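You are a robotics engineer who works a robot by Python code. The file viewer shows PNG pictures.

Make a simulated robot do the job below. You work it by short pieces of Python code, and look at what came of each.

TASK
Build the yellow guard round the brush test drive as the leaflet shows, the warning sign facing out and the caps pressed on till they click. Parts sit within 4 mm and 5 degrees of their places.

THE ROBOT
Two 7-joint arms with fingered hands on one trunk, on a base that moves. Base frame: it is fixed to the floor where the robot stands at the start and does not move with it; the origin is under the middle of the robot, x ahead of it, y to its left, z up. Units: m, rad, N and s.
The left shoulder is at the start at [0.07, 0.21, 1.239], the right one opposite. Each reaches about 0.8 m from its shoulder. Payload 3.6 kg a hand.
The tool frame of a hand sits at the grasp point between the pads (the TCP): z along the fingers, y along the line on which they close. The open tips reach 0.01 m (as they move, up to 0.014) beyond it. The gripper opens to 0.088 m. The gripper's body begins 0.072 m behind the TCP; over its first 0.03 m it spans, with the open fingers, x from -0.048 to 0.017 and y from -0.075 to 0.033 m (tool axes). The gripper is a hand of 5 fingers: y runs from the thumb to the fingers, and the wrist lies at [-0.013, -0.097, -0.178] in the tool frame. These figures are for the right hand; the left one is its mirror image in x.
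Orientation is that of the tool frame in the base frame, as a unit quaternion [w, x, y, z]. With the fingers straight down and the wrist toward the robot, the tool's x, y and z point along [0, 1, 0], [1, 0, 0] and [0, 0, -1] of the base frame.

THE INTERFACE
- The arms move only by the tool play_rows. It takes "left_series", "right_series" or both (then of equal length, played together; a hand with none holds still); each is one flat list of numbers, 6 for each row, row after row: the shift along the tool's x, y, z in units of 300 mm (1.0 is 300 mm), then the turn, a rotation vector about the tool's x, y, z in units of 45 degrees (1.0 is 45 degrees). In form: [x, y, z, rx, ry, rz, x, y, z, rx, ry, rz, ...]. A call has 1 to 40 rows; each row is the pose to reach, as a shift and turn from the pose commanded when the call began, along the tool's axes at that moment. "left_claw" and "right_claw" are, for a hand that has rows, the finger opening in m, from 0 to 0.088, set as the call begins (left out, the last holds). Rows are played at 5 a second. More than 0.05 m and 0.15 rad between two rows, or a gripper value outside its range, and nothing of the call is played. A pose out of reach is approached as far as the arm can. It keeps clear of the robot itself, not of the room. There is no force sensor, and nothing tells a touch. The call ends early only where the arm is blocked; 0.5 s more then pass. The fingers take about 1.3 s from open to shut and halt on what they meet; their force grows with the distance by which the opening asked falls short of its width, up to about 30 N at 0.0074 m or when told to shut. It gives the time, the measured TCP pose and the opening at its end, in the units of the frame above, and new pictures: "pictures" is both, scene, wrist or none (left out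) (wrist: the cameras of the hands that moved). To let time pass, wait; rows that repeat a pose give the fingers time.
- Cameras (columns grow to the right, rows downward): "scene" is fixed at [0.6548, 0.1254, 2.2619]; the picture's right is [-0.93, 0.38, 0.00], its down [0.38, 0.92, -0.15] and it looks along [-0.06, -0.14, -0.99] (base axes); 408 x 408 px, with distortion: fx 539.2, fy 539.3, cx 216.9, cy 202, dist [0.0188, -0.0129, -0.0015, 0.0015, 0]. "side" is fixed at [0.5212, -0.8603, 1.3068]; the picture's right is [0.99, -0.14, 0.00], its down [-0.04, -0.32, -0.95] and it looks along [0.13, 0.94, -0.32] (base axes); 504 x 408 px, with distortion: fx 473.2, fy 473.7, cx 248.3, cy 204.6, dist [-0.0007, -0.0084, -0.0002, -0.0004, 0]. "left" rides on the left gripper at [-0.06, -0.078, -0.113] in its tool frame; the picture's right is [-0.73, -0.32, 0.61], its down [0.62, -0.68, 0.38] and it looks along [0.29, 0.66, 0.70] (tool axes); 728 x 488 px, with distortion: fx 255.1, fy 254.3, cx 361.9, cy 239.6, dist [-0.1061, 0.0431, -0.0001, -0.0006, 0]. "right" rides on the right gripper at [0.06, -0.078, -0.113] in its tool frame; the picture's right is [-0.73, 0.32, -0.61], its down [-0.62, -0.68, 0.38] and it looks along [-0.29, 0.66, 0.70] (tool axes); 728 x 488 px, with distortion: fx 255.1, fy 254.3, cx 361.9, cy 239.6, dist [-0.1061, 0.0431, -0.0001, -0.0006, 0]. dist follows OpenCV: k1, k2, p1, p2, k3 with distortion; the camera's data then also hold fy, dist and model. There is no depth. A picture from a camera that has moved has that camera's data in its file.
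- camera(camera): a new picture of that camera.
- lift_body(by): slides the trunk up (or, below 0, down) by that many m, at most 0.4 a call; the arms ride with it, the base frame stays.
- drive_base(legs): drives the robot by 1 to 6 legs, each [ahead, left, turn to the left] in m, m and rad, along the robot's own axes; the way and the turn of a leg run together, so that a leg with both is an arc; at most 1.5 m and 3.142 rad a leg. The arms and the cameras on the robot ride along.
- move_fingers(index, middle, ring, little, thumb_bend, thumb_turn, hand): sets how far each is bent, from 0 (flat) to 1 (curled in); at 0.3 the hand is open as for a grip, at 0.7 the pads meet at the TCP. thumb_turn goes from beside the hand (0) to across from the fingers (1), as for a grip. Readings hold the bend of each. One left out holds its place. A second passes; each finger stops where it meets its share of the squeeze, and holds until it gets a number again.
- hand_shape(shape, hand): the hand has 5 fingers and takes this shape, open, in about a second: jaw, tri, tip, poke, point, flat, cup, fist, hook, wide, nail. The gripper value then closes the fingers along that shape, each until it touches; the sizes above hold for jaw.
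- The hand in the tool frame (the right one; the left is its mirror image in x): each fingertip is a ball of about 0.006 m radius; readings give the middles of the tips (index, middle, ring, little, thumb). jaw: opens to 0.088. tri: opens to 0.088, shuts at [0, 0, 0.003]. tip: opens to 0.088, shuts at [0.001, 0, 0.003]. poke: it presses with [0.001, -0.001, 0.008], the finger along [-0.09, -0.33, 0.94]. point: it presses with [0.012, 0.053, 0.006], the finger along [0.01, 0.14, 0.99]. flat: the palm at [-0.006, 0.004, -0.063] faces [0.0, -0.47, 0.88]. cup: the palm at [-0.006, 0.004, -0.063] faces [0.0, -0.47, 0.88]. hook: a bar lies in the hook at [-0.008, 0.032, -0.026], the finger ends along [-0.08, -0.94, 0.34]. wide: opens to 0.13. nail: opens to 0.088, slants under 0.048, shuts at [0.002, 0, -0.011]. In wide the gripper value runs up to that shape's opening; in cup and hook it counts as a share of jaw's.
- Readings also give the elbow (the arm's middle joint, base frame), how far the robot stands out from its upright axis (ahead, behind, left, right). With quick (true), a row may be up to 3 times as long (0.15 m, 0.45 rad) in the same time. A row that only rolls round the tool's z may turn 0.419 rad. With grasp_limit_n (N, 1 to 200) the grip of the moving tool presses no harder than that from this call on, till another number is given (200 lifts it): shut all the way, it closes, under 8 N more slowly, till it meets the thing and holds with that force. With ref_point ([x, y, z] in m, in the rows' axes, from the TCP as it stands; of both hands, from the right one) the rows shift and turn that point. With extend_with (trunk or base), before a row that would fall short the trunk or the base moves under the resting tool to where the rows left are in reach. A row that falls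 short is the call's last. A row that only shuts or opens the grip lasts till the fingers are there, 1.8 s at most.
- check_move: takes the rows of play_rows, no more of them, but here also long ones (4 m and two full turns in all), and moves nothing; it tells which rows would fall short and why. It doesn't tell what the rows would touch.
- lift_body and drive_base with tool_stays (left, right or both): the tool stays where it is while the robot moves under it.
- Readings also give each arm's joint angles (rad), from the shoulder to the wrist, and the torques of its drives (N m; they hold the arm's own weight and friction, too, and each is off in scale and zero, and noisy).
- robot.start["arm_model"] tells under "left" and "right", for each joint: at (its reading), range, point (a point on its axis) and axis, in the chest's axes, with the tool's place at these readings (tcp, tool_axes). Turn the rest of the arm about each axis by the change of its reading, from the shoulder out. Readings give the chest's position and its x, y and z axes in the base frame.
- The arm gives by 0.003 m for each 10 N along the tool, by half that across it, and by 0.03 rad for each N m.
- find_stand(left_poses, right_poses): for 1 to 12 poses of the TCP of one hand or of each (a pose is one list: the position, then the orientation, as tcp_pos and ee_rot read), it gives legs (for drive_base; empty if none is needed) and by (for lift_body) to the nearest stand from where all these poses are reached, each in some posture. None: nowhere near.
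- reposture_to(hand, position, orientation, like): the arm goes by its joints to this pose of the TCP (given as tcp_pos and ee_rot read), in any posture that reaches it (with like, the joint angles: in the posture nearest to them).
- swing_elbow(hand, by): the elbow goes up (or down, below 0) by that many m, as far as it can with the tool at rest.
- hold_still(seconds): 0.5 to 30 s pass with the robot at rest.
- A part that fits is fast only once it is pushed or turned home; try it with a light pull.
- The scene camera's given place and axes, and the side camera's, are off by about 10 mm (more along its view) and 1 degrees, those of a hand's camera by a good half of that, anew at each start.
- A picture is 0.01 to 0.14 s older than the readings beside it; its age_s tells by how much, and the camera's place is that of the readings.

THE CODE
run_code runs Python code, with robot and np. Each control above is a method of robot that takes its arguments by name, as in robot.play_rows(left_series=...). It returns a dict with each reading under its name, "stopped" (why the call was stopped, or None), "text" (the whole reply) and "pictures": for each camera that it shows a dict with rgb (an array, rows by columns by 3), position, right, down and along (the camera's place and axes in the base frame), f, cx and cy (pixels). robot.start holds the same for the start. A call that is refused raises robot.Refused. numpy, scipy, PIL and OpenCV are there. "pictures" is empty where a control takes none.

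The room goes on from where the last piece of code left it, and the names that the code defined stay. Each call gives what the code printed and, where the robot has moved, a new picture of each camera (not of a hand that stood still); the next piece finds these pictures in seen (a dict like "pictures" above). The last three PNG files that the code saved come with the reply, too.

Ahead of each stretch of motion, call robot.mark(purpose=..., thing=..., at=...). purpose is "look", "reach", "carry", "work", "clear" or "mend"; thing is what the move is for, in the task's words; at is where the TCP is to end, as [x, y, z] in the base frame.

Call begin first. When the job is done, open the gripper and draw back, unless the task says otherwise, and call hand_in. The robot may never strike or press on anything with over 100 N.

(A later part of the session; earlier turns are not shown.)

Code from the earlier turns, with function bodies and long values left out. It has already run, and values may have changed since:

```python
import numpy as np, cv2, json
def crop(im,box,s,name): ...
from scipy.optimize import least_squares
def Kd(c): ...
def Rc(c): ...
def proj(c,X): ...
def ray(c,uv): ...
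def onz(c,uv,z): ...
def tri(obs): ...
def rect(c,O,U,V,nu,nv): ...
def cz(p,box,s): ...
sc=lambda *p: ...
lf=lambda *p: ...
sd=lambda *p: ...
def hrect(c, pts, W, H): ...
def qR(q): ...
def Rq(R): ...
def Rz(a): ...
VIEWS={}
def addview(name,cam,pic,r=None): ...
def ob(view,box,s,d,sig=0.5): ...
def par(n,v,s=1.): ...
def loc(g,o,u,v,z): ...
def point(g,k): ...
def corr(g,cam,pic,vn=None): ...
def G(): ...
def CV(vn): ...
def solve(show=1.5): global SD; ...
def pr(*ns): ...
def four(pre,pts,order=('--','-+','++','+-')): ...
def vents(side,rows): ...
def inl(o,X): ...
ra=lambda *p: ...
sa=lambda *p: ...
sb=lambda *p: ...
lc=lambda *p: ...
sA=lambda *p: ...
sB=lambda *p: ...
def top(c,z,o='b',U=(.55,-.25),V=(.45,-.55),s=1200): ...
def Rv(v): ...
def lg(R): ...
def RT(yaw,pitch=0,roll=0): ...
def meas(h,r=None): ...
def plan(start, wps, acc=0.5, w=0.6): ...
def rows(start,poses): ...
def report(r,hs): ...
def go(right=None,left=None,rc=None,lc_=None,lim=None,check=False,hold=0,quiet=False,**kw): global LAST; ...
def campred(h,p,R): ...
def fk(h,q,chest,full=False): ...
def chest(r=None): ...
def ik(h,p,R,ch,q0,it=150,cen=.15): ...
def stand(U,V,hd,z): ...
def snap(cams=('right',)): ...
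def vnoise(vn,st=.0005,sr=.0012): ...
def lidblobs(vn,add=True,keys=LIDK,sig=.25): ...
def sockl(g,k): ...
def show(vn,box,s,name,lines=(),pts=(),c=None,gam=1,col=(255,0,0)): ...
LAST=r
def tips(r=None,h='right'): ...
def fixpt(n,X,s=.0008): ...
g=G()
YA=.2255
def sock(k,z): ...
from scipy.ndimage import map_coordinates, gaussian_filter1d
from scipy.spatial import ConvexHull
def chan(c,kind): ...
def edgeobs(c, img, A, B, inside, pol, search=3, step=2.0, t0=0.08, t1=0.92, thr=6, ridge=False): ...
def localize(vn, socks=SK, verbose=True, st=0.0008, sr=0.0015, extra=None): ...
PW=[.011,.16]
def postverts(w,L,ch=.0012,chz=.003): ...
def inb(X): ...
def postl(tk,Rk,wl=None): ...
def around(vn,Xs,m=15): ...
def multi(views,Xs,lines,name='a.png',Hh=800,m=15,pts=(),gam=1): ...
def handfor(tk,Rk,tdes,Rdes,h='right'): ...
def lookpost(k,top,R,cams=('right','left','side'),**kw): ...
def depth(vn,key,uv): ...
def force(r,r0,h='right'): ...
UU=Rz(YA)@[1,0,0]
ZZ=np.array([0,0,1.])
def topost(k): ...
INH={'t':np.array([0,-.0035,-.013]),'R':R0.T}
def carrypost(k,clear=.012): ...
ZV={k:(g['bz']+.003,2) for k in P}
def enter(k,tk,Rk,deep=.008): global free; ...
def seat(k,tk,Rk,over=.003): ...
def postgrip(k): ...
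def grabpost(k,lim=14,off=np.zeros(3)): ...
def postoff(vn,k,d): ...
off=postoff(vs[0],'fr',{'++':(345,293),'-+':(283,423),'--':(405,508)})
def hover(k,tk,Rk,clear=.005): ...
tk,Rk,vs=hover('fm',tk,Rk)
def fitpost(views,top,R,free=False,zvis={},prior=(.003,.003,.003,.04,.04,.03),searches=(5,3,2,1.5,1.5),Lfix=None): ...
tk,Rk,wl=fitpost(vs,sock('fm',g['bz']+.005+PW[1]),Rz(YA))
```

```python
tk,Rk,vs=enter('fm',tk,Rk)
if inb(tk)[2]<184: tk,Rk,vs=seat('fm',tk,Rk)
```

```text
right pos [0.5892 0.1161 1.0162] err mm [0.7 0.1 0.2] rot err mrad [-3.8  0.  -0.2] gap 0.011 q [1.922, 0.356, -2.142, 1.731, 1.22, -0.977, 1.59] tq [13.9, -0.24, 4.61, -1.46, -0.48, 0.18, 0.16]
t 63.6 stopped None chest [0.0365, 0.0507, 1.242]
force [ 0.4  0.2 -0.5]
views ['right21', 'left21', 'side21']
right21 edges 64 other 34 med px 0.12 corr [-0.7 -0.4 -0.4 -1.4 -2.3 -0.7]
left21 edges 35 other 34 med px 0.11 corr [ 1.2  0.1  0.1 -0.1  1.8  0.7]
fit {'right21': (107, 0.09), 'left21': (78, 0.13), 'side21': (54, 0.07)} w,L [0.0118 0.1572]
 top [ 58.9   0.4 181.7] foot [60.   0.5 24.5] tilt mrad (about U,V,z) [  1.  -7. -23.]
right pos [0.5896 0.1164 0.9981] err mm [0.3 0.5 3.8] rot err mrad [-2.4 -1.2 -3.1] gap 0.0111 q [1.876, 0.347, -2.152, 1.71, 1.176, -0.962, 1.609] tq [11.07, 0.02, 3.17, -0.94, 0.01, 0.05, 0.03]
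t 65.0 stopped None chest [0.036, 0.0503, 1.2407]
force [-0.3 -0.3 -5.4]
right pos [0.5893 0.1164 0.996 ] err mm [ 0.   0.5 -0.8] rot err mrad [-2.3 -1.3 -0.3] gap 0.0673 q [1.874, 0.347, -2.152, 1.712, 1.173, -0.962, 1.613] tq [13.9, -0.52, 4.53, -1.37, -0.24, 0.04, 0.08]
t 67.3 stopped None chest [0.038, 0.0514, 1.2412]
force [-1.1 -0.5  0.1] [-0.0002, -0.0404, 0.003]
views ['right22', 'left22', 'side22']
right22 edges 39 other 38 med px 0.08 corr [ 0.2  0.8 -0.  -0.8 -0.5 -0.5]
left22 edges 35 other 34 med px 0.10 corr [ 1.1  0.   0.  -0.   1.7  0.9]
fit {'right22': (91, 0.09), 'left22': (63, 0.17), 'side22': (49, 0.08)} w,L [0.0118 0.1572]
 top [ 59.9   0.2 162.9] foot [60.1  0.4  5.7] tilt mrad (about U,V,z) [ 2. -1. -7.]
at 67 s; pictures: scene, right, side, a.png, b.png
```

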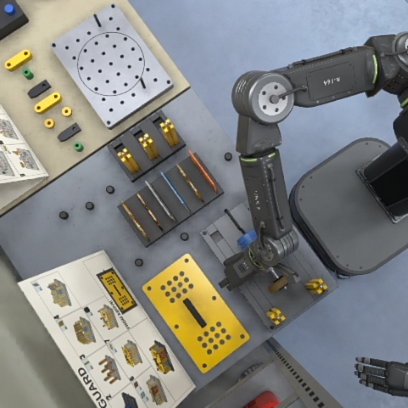

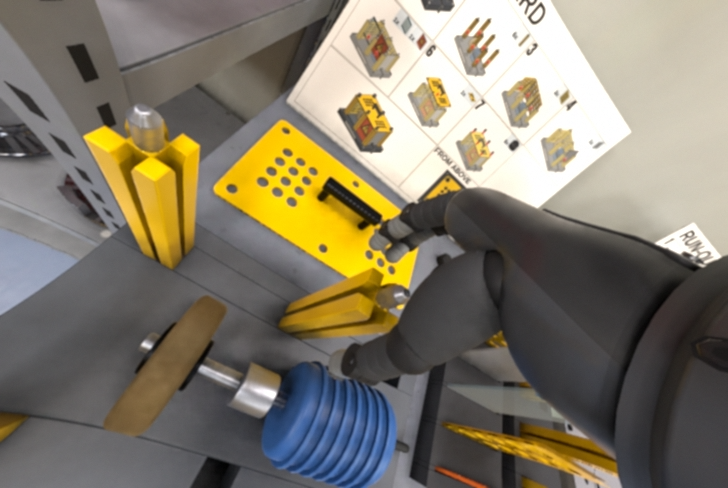

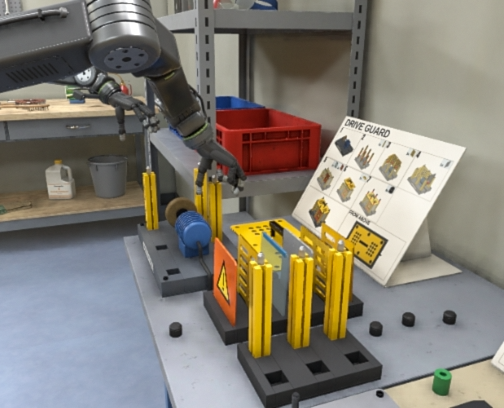

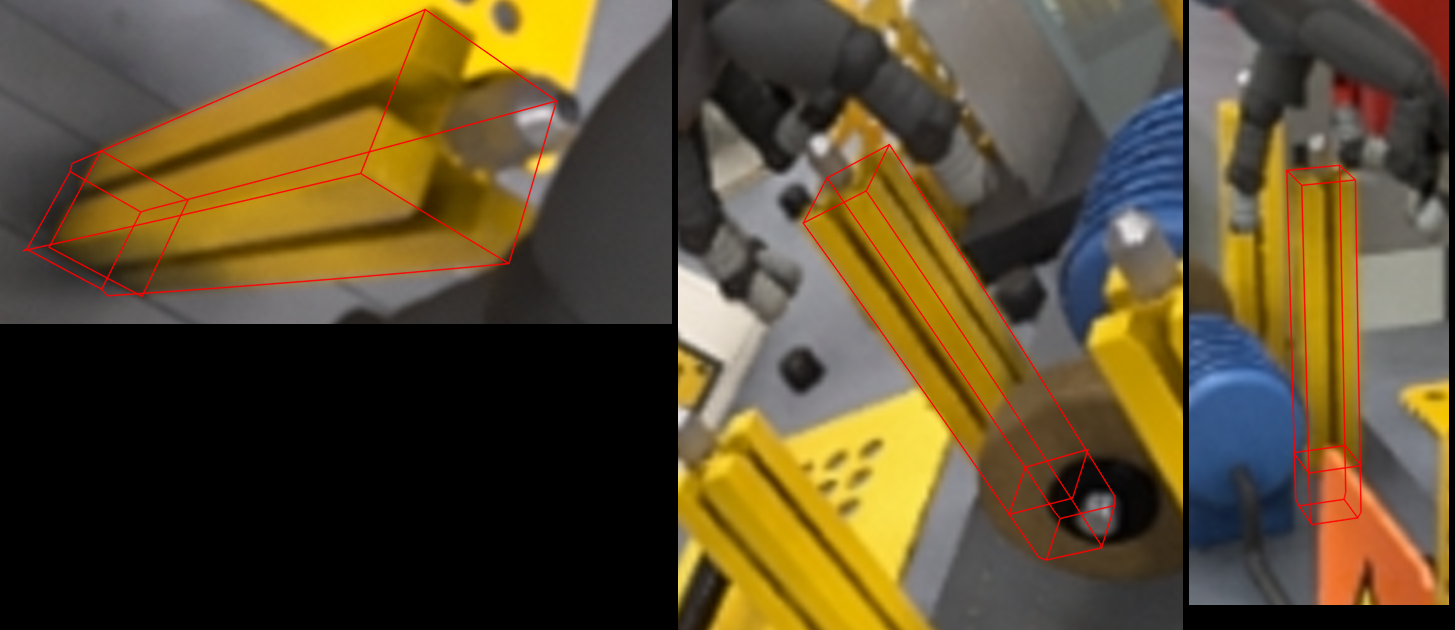

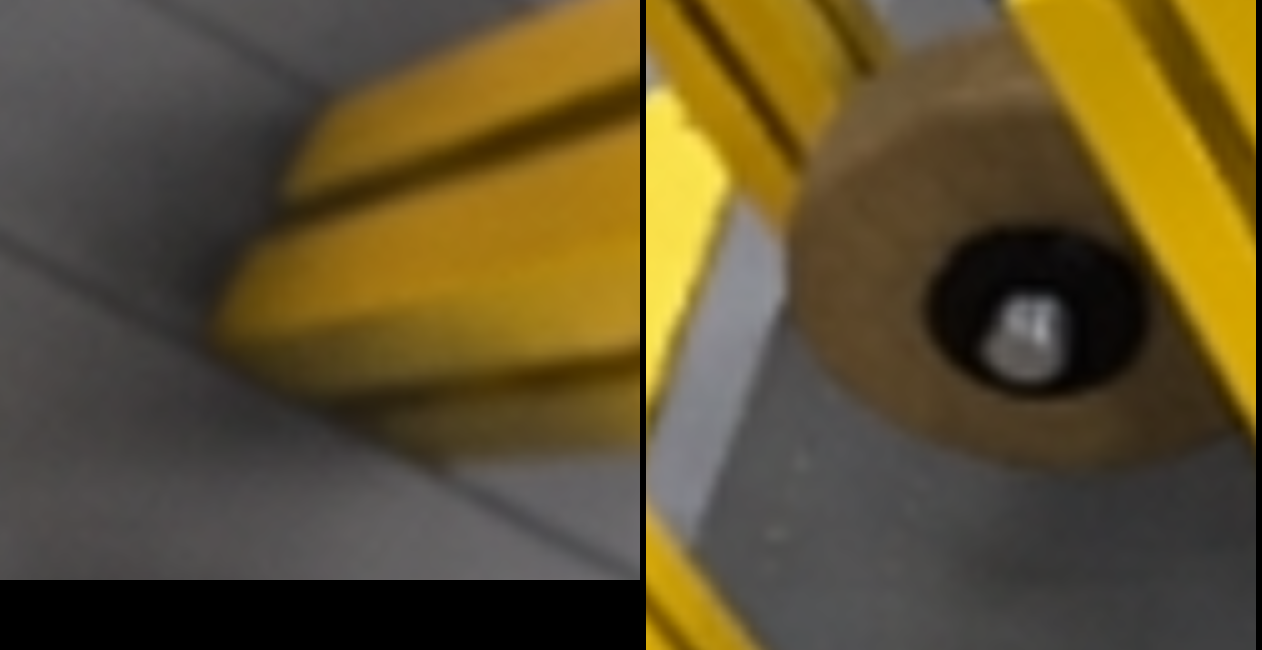

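```python
def postoff2(vn,k):
    X=point(g,f'po_{k}_c')
    tk,Rk,wl=fitpost([vn],X,Rz(YA),zvis={'right':(g['qz']+.005,2)},prior=(.003,.003,.0002,.004,.004,.01))
    o=tk-X; o[2]=0; print('post off mm',np.round(Rz(-YA)@o*1e3,1)); show(vn,around(vn,[tk+ZZ*.02,tk-ZZ*.14],30),6,'a.png',lines=postl(tk,Rk)); return o
postoff2('right17','fr'); postoff2('right12','mr')
vs=topost('nl'); off=postoff2(vs[0],'nl')
```

```text
fit {'right17': (96, 0.06)} w,L [0.0119 0.1572]
 top [ 130.  -460.   163.3] foot [ 129.9 -460.1    6.1] tilt mrad (about U,V,z) [-1.  0. -5.]
post off mm [-1.4 -1.9  0. ]
fit {'right12': (91, 0.08)} w,L [0.0119 0.1572]
 top [  69.1 -458.4  163.3] foot [  69.3 -458.5    6.1] tilt mrad (about U,V,z) [-0. -1. -2.]
post off mm [-0.3 -0.6  0. ]
right pos [ 0.6212 -0.2818  1.0422] err mm [-0.  -1.4 -0.7] rot err mrad [-1.2 -1.6  2.7] gap 0.0673 q [2.026, 1.461, -2.135, 1.784, 1.372, -0.836, 0.37] tq [7.27, -3.88, 5.28, 0.05, -0.12, 0.41, 0.14]
t 71.7 stopped None chest [0.0361, 0.0478, 1.2427]
views ['right23']
fit {'right23': (96, 0.07)} w,L [0.0119 0.1572]
 top [   6.4 -395.1  163.3] foot [   6.5 -395.1    6.1] tilt mrad (about U,V,z) [-0. -1. -2.]
post off mm [-1.  1.  0.]
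at 72 s; pictures: scene, right, side, a.png
```

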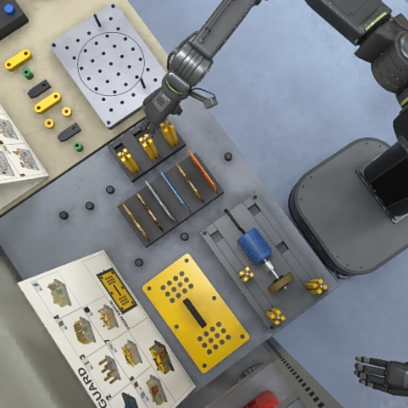

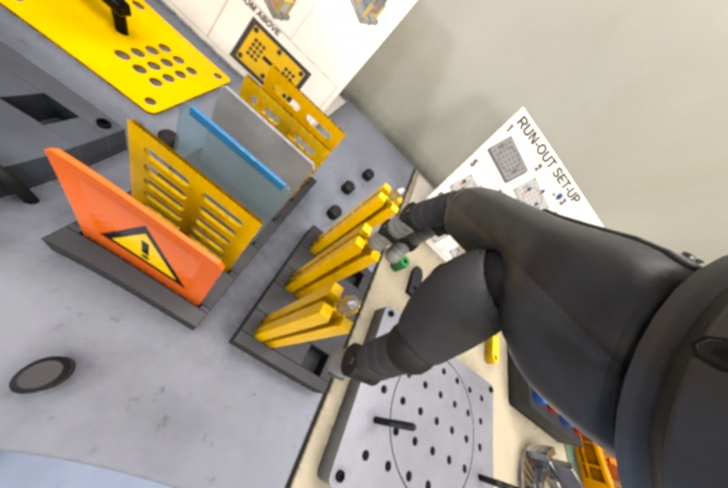

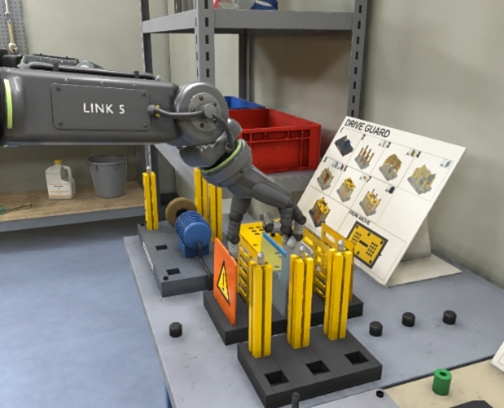

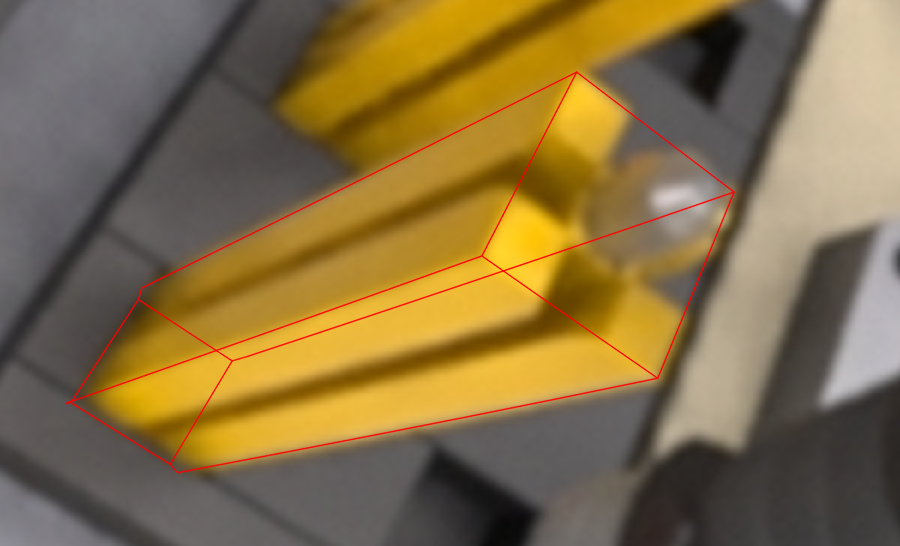

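```python
INH['t']=np.array([0,-.007,-.016])
vs=grabpost('nl',off=off+.0012*UU)
if .012<LAST['right_finger_gap']<.026: tk,Rk,vs=carrypost('fr',.011)
```

```text
right pos [ 0.6197 -0.2796  0.9991] err mm [-0.9 -0.9  1.2] rot err mrad [-1.2 -1.6  2.7] gap 0.0385 q [1.922, 1.433, -2.169, 1.768, 1.302, -0.705, 0.435] tq [7.52, -2.99, 5.11, 0.1, -0.16, 0.49, 0.14]
t 73.3 stopped None chest [0.0361, 0.0478, 1.2427]
off target mm (U,V,z) [-1.5  0.2  1.2]
right pos [ 0.6197 -0.2796  0.999 ] err mm [-0.9 -0.9  1.1] rot err mrad [-1.2 -1.6  2.7] gap 0.0205 q [1.922, 1.433, -2.169, 1.768, 1.302, -0.705, 0.435] tq [7.5, -2.66, 5.09, 0.23, -0.11, 0.44, 0.12]
t 74.7 stopped None chest [0.0361, 0.0479, 1.2427]
[[0.0078, 0.0141, 0.0022], [-0.0062, 0.014, 0.0025], [-0.0214, -0.0066, -0.0475], [-0.0306, -0.008, -0.052], [-0.0001, -0.0192, 0.002]]
views ['right24', 'side24']
21 rows every row is in reach
right fingertips at the last pose, as now bent (base frame): [[0.626, 0.011, 1.032], [0.629, -0.002, 1.032], [0.613, -0.02, 1.083], [0.614, -0.03, 1.087], [0.597, -0.003, 1.033]]
right pos [0.6132 0.0025 1.0348] err mm [-1.   1.3 -0.5] rot err mrad [-1.2 -1.6  2.7] gap 0.0175 q [1.862, 0.771, -2.025, 1.913, 1.03, -1.016, 1.323] tq [12.66, -0.73, 5.3, -0.79, -0.48, 0.26, 0.07]
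t 80.2 stopped None chest [0.0369, 0.0512, 1.2409]
[[0.0075, 0.0128, 0.0029], [-0.009, 0.0124, 0.0029], [-0.0204, -0.0028, -0.0544], [-0.0313, -0.0054, -0.0586], [0.0002, -0.0176, 0.0031]]
views ['right25', 'left25', 'side25']
right25 edges 39 other 58 med px 0.09 corr [-0.2 -0.9  0.3 -0.3 -0.7 -1.1]
left25 edges 34 other 36 med px 0.13 corr [ 0.1  0.6 -0.3 -0.8  0.3  0.7]
fit {'right25': (146, 0.08), 'left25': (97, 0.26), 'side25': (70, 0.17)} w,L [0.0119 0.1572]
 top [  62.7 -121.7  198.1] foot [  62.6 -120.2   41. ] tilt mrad (about U,V,z) [ 10.   1. -31.]
at 80 s; pictures: scene, right, side, c.png, a.png, b.png
```

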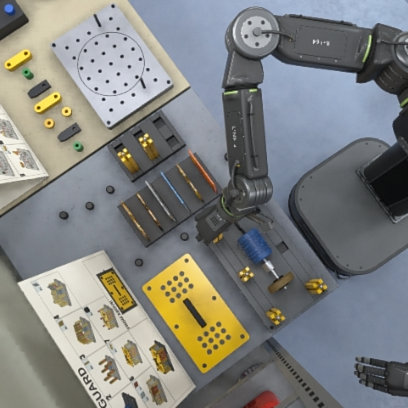

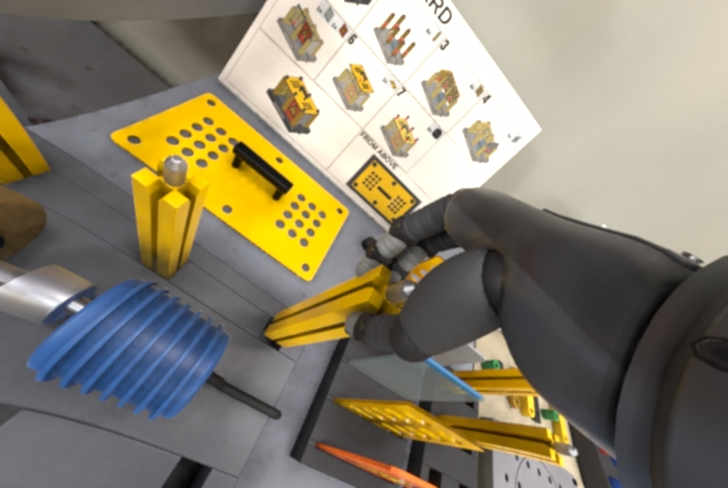

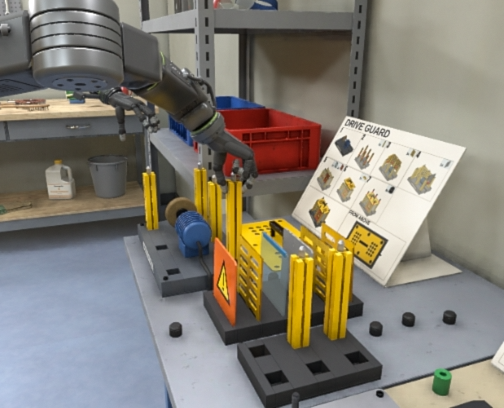

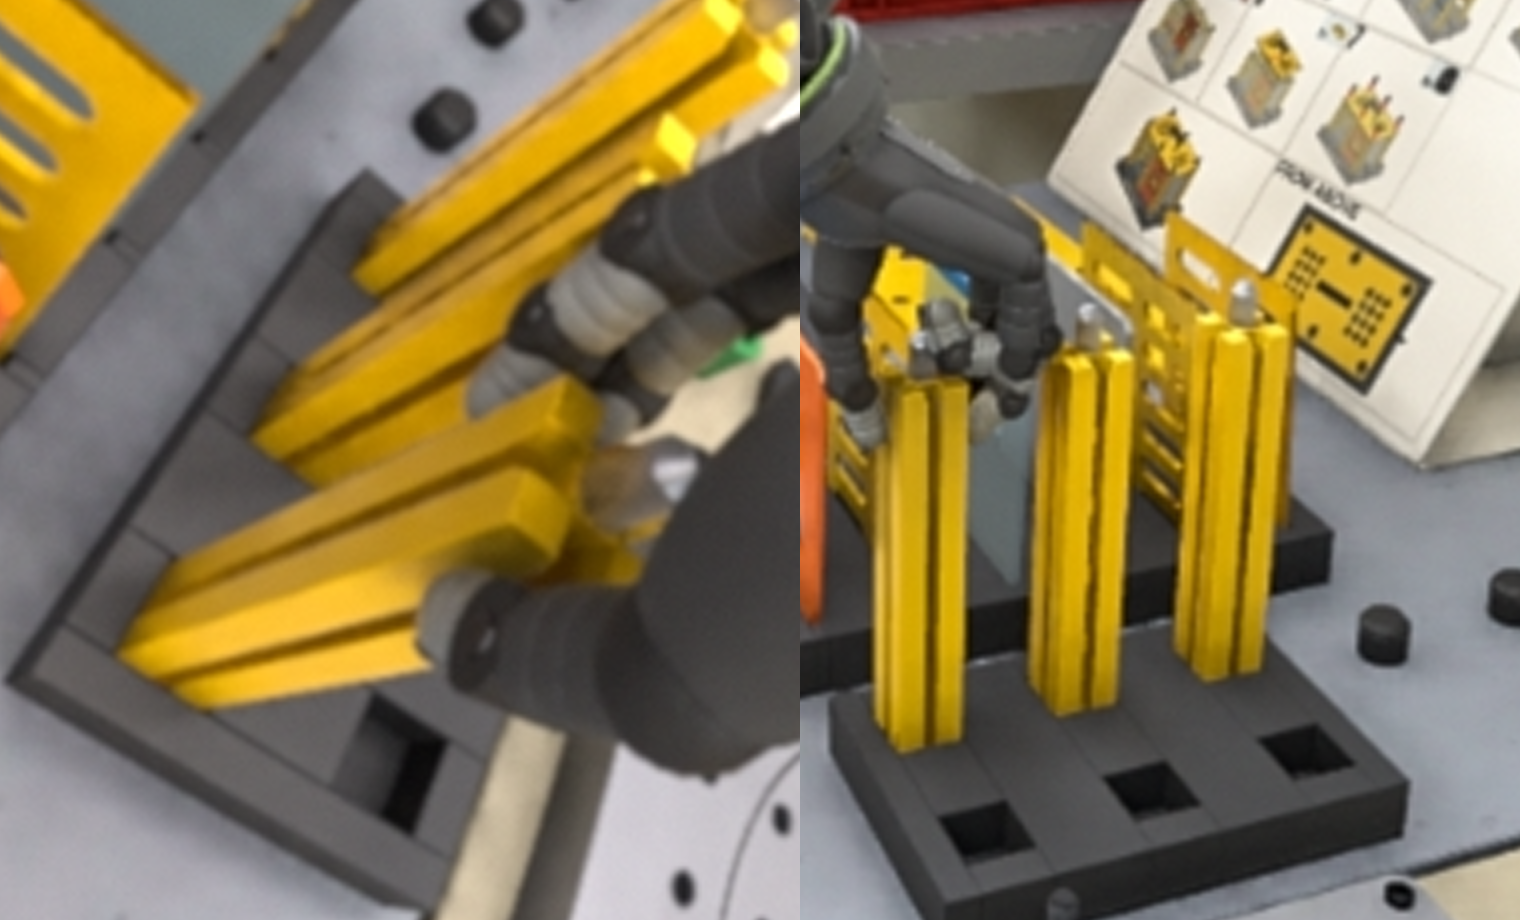

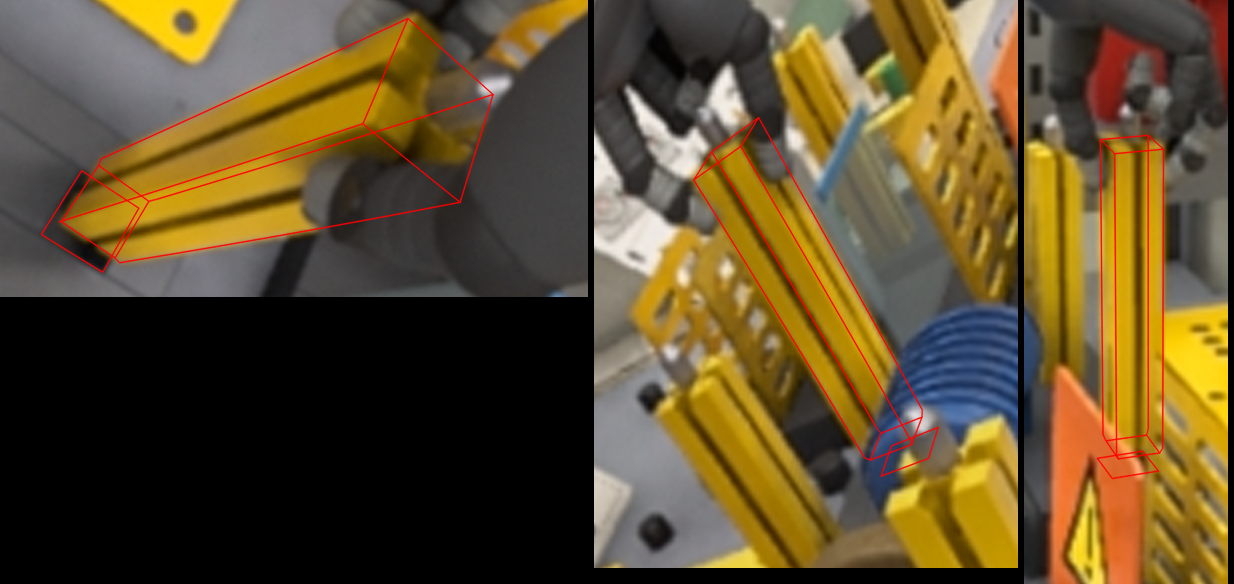

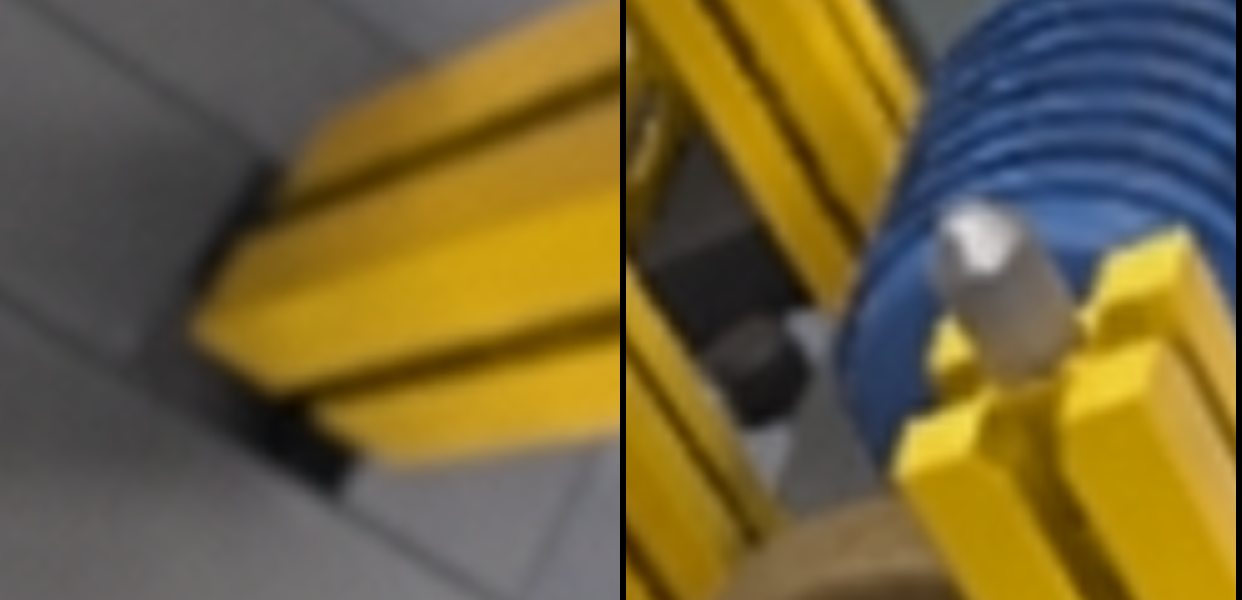

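```python
tk,Rk,vs=enter('fr',tk,Rk)
if inb(tk)[2]<184: tk,Rk,vs=seat('fr',tk,Rk)
```

```text
right pos [0.611  0.0023 1.0188] err mm [-0.2  0.   0.9] rot err mrad [6.  5.4 0.1] gap 0.0175 q [1.824, 0.773, -2.032, 1.911, 0.99, -0.988, 1.321] tq [12.63, -1.17, 5.26, -0.65, -0.55, 0.24, 0.15]
t 81.7 stopped None chest [0.0369, 0.0512, 1.2409]
force [ 0.2  0.2 -0.2]
views ['right26', 'left26', 'side26']
right26 edges 28 other 48 med px 0.07 corr [-1.1 -0.2 -0.3 -0.7 -1.1  0.3]
left26 edges 34 other 40 med px 0.10 corr [ 0.1  0.7 -0.4 -0.6  0.3  0.7]
fit {'right26': (144, 0.08), 'left26': (76, 0.23), 'side26': (49, 0.17)} w,L [0.0119 0.1572]
 top [  60.4 -121.   181.2] foot [  60.3 -120.1   24. ] tilt mrad (about U,V,z) [ 5.  0. -5.]
right pos [0.6087 0.0042 0.9982] err mm [-2.1  1.3  1.5] rot err mrad [ 1.1 -0.9  0.1] gap 0.0185 q [1.799, 0.757, -2.065, 1.906, 0.932, -0.965, 1.368] tq [11.67, -1.22, 4.63, 0.0, -0.36, 0.09, 0.14]
t 83.1 stopped None chest [0.0363, 0.0503, 1.2387]
force [-1.4 -0.  -1.1]
right pos [0.6101 0.0035 0.999 ] err mm [-0.7  0.6 -0.2] rot err mrad [-0.1 -2.5  0.1] gap 0.0689 q [1.799, 0.757, -2.061, 1.906, 0.934, -0.967, 1.367] tq [12.86, -1.01, 4.92, -0.47, -0.27, 0.21, 0.1]
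t 85.4 stopped None chest [0.0363, 0.0503, 1.2386]
force [-1.4 -0.1  0.3] [0.0013, -0.0398, 0.0031]
views ['right27', 'left27', 'side27']
right27 edges 18 other 46 med px 0.06 corr [-0.8 -1.1  0.1  1.2 -1.6 -0.8]
left27 edges 35 other 36 med px 0.12 corr [ 0.2  0.6 -0.3 -0.7  0.3  0.6]
fit {'right27': (130, 0.12), 'left27': (62, 0.16), 'side27': (47, 0.24)} w,L [0.0119 0.1572]
 top [  60.1 -120.3  162.3] foot [  60.8 -120.7    5.1] tilt mrad (about U,V,z) [ -3.  -4. -44.]
at 85 s; pictures: scene, right, side, a.png, b.png
```

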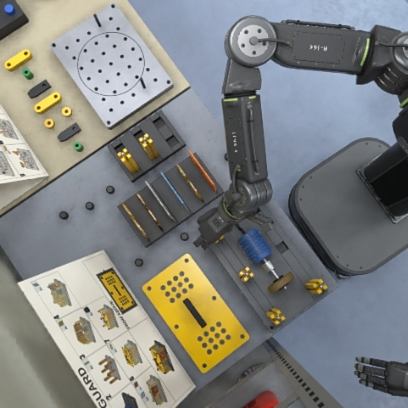

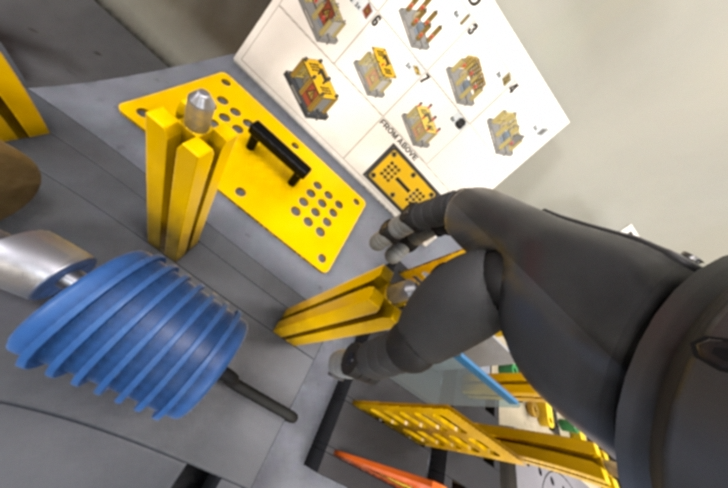

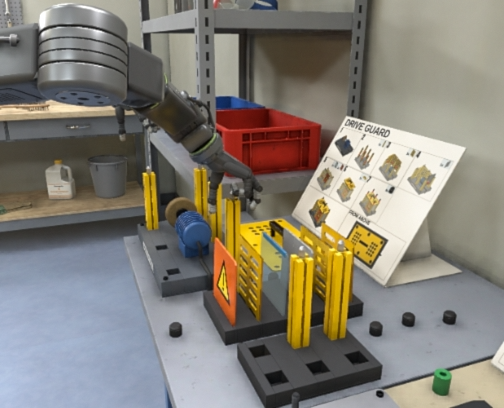

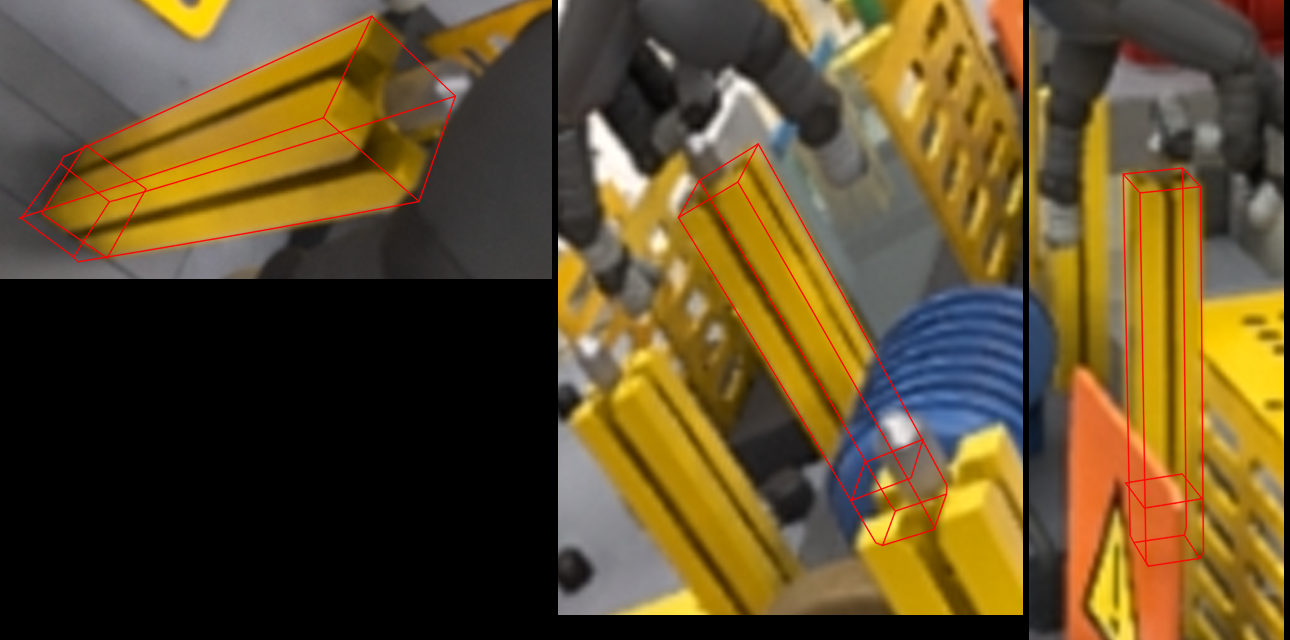

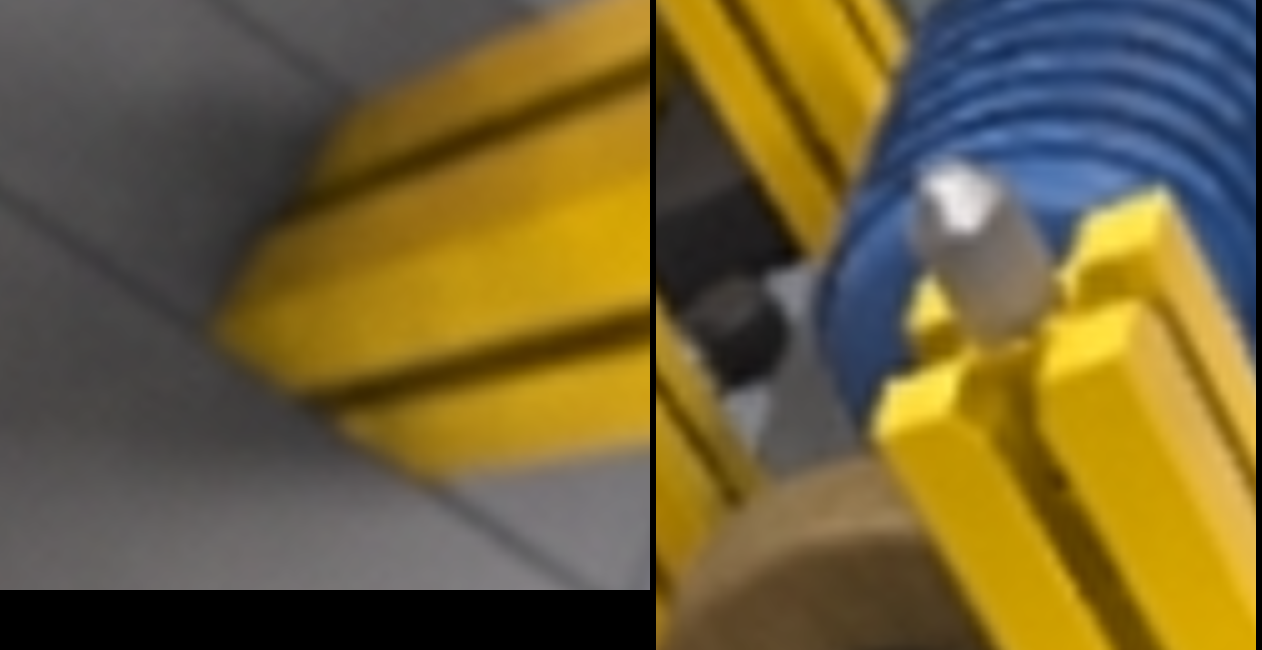

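```python
INH['t']=np.array([0,-.0055,-.015])
vs=topost('ml'); off=postoff2(vs[0],'ml')
if np.linalg.norm(off)<.004:
    vs=grabpost('ml',off=off+.0012*UU)
    if .012<LAST['right_finger_gap']<.026: tk,Rk,vs=carrypost('nm',.011)
```

```text
right pos [ 0.6804 -0.2668  1.0434] err mm [-1.3 -0.1  0.5] rot err mrad [ 2.5  3.1 -0.1] gap 0.0689 q [1.925, 1.246, -2.086, 1.532, 1.506, -0.773, 0.304] tq [9.55, -2.5, 5.19, -0.21, -0.08, 0.43, 0.13]
t 88.8 stopped None chest [0.0361, 0.0487, 1.2408]
views ['right28']
fit {'right28': (92, 0.06)} w,L [0.0119 0.1572]
 top [  68.8 -397.3  163.3] foot [  69.  -397.3    6.1] tilt mrad (about U,V,z) [ 0. -2. -1.]
post off mm [-0.6 -1.2  0. ]
right pos [ 0.6818 -0.2694  0.9977] err mm [-0.8 -1.7 -0.2] rot err mrad [ 3.7  4.7 -0.1] gap 0.0374 q [1.817, 1.225, -2.098, 1.501, 1.477, -0.66, 0.328] tq [10.33, -2.17, 5.01, -0.42, 0.02, 0.42, 0.13]
t 90.8 stopped None chest [0.0362, 0.0487, 1.2408]
off target mm (U,V,z) [-1.1 -1.5 -0.2]
right pos [ 0.6818 -0.2695  0.9974] err mm [-0.8 -1.8 -0.5] rot err mrad [ 3.7  4.7 -0.1] gap 0.0176 q [1.817, 1.225, -2.098, 1.501, 1.475, -0.66, 0.328] tq [10.28, -2.26, 5.23, -0.66, -0.03, 0.51, 0.14]
t 92.3 stopped None chest [0.0363, 0.0486, 1.2408]
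[[0.0071, 0.0114, 0.0025], [-0.0064, 0.0109, 0.0017], [-0.0212, -0.0063, -0.0476], [-0.0302, -0.0071, -0.0527], [0.0002, -0.015, 0.0023]]
views ['right29', 'side29']
25 rows every row is in reach
right fingertips at the last pose, as now bent (base frame): [[0.478, 0.1, 1.033], [0.481, 0.087, 1.034], [0.468, 0.069, 1.084], [0.469, 0.06, 1.089], [0.454, 0.088, 1.034]]
right pos [0.4691 0.093  1.0362] err mm [ 0.1  2.  -0.1] rot err mrad [ 2.2  5.9 -1.7] gap 0.0137 q [2.086, 0.393, -2.173, 2.26, 1.019, -1.152, 1.997] tq [11.86, 0.25, 3.94, -0.7, -0.59, -0.12, 0.09]
t 98.3 stopped None chest [0.0369, 0.0508, 1.2423]
[[0.007, 0.0101, 0.0024], [-0.0078, 0.0096, 0.0042], [-0.0201, -0.0036, -0.0543], [-0.0309, -0.0052, -0.0593], [0.0009, -0.0147, 0.0021]]
views ['right30', 'left30', 'side30']
right30 edges 33 other 32 med px 0.06 corr [-0.8 -0.6  0.9 -0.  -1.5 -1.1]
left30 edges 28 other 38 med px 0.10 corr [ 0.2 -0.4 -0.1  1.   0.6 -0.4]
fit {'right30': (148, 0.11), 'left30': (103, 0.27), 'side30': (66, 0.08)} w,L [0.0119 0.1572]
 top [-61.8   3.7 201.1] foot [-56.2   1.7  44. ] tilt mrad (about U,V,z) [-13. -36.  15.]
at 98 s; pictures: scene, right, side, c.png, a.png, b.png
```

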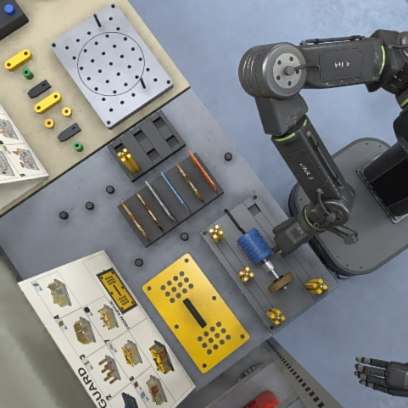

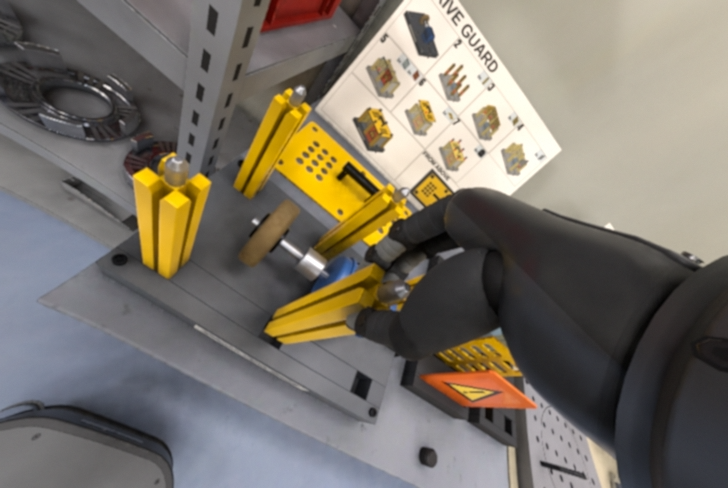

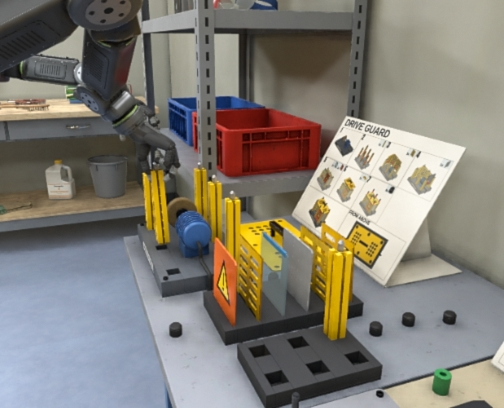

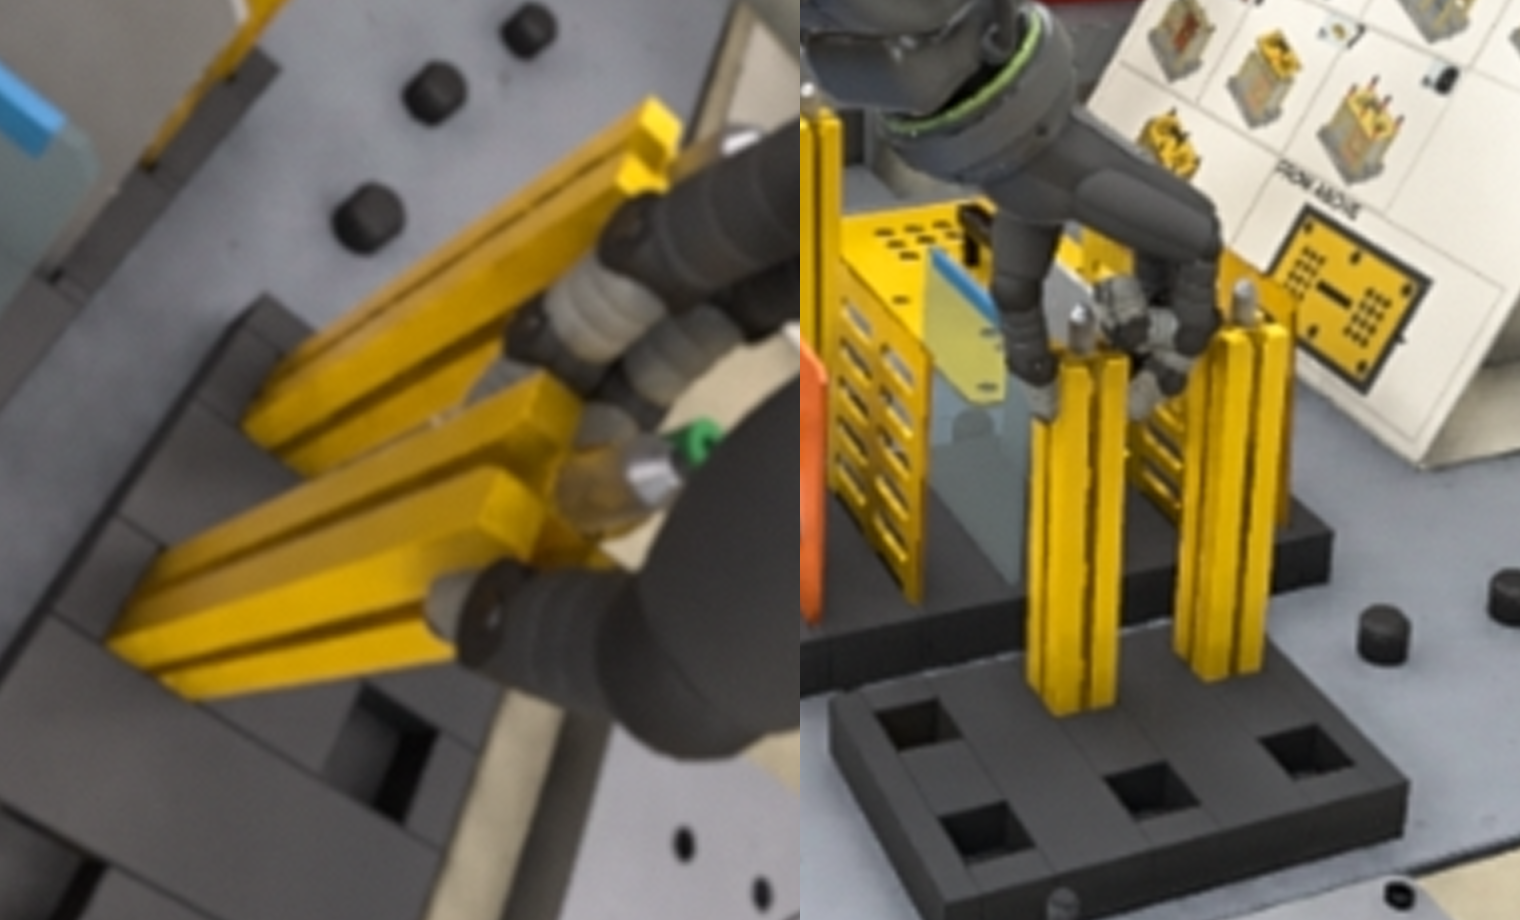

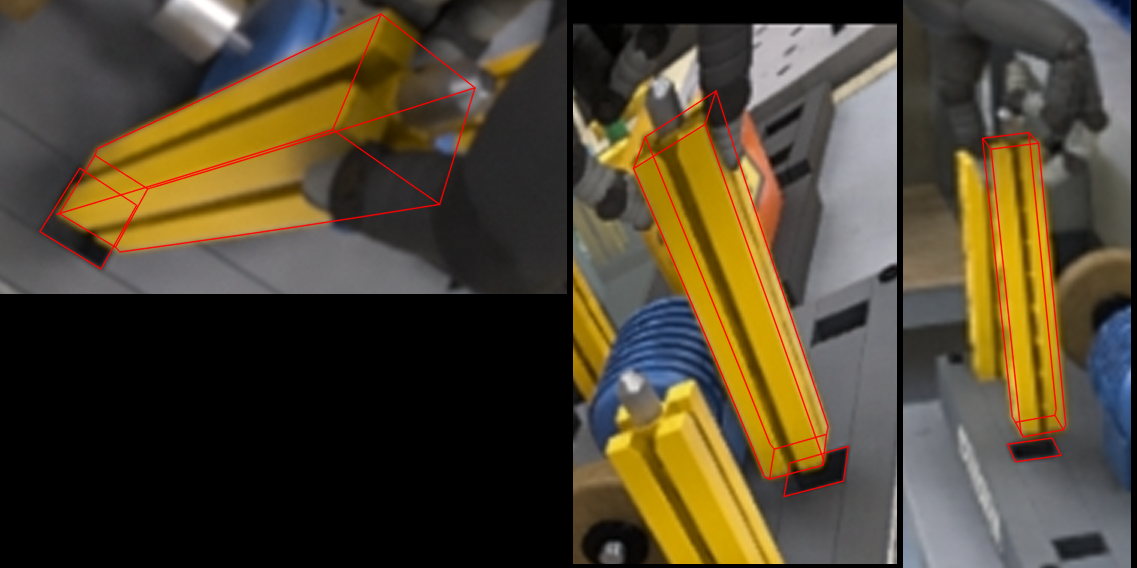

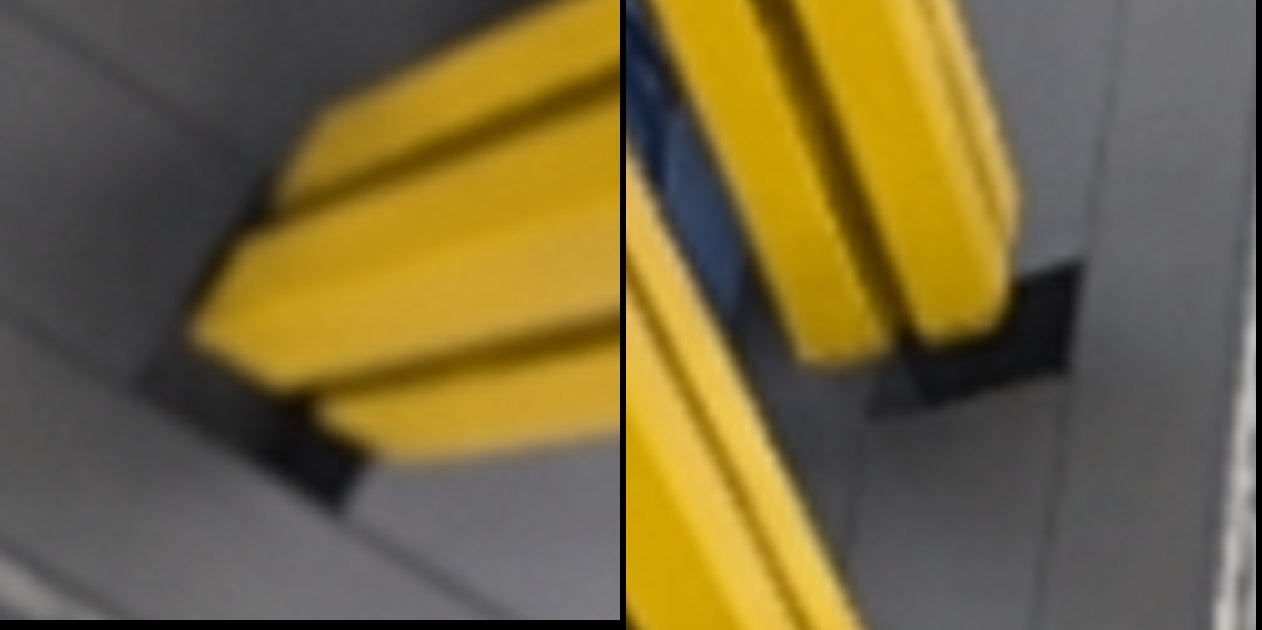

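```python
tk,Rk,vs=enter('nm',tk,Rk)
if inb(tk)[2]<184: tk,Rk,vs=seat('nm',tk,Rk)
```

```text
right pos [0.4711 0.0902 1.0236] err mm [0.2 2.4 8. ] rot err mrad [ 2.9  0.3 -0.5] gap 0.014 q [2.046, 0.41, -2.187, 2.234, 1.011, -1.127, 1.983] tq [5.35, -0.65, 0.14, 0.66, 0.95, 0.15, -0.06]
t 100.3 stopped None chest [0.0345, 0.0515, 1.2427]
force [ -0.9  -0.7 -15.3]
views ['right31', 'left31', 'side31']
right31 edges 33 other 36 med px 0.07 corr [ 0.4 -0.8  0.1  1.6 -0.5 -1.3]
left31 edges 19 other 34 med px 0.11 corr [-0.5 -0.1  0.3  0.4 -1.  -0. ]
fit {'right31': (144, 0.12), 'left31': (107, 0.3), 'side31': (67, 0.14)} w,L [0.012  0.1572]
 top [-59.8  -1.1 186. ] foot [-58.6  -4.7  28.8] tilt mrad (about U,V,z) [-23.  -7.  37.]
at 100 s; pictures: scene, right, side, a.png, b.png
```

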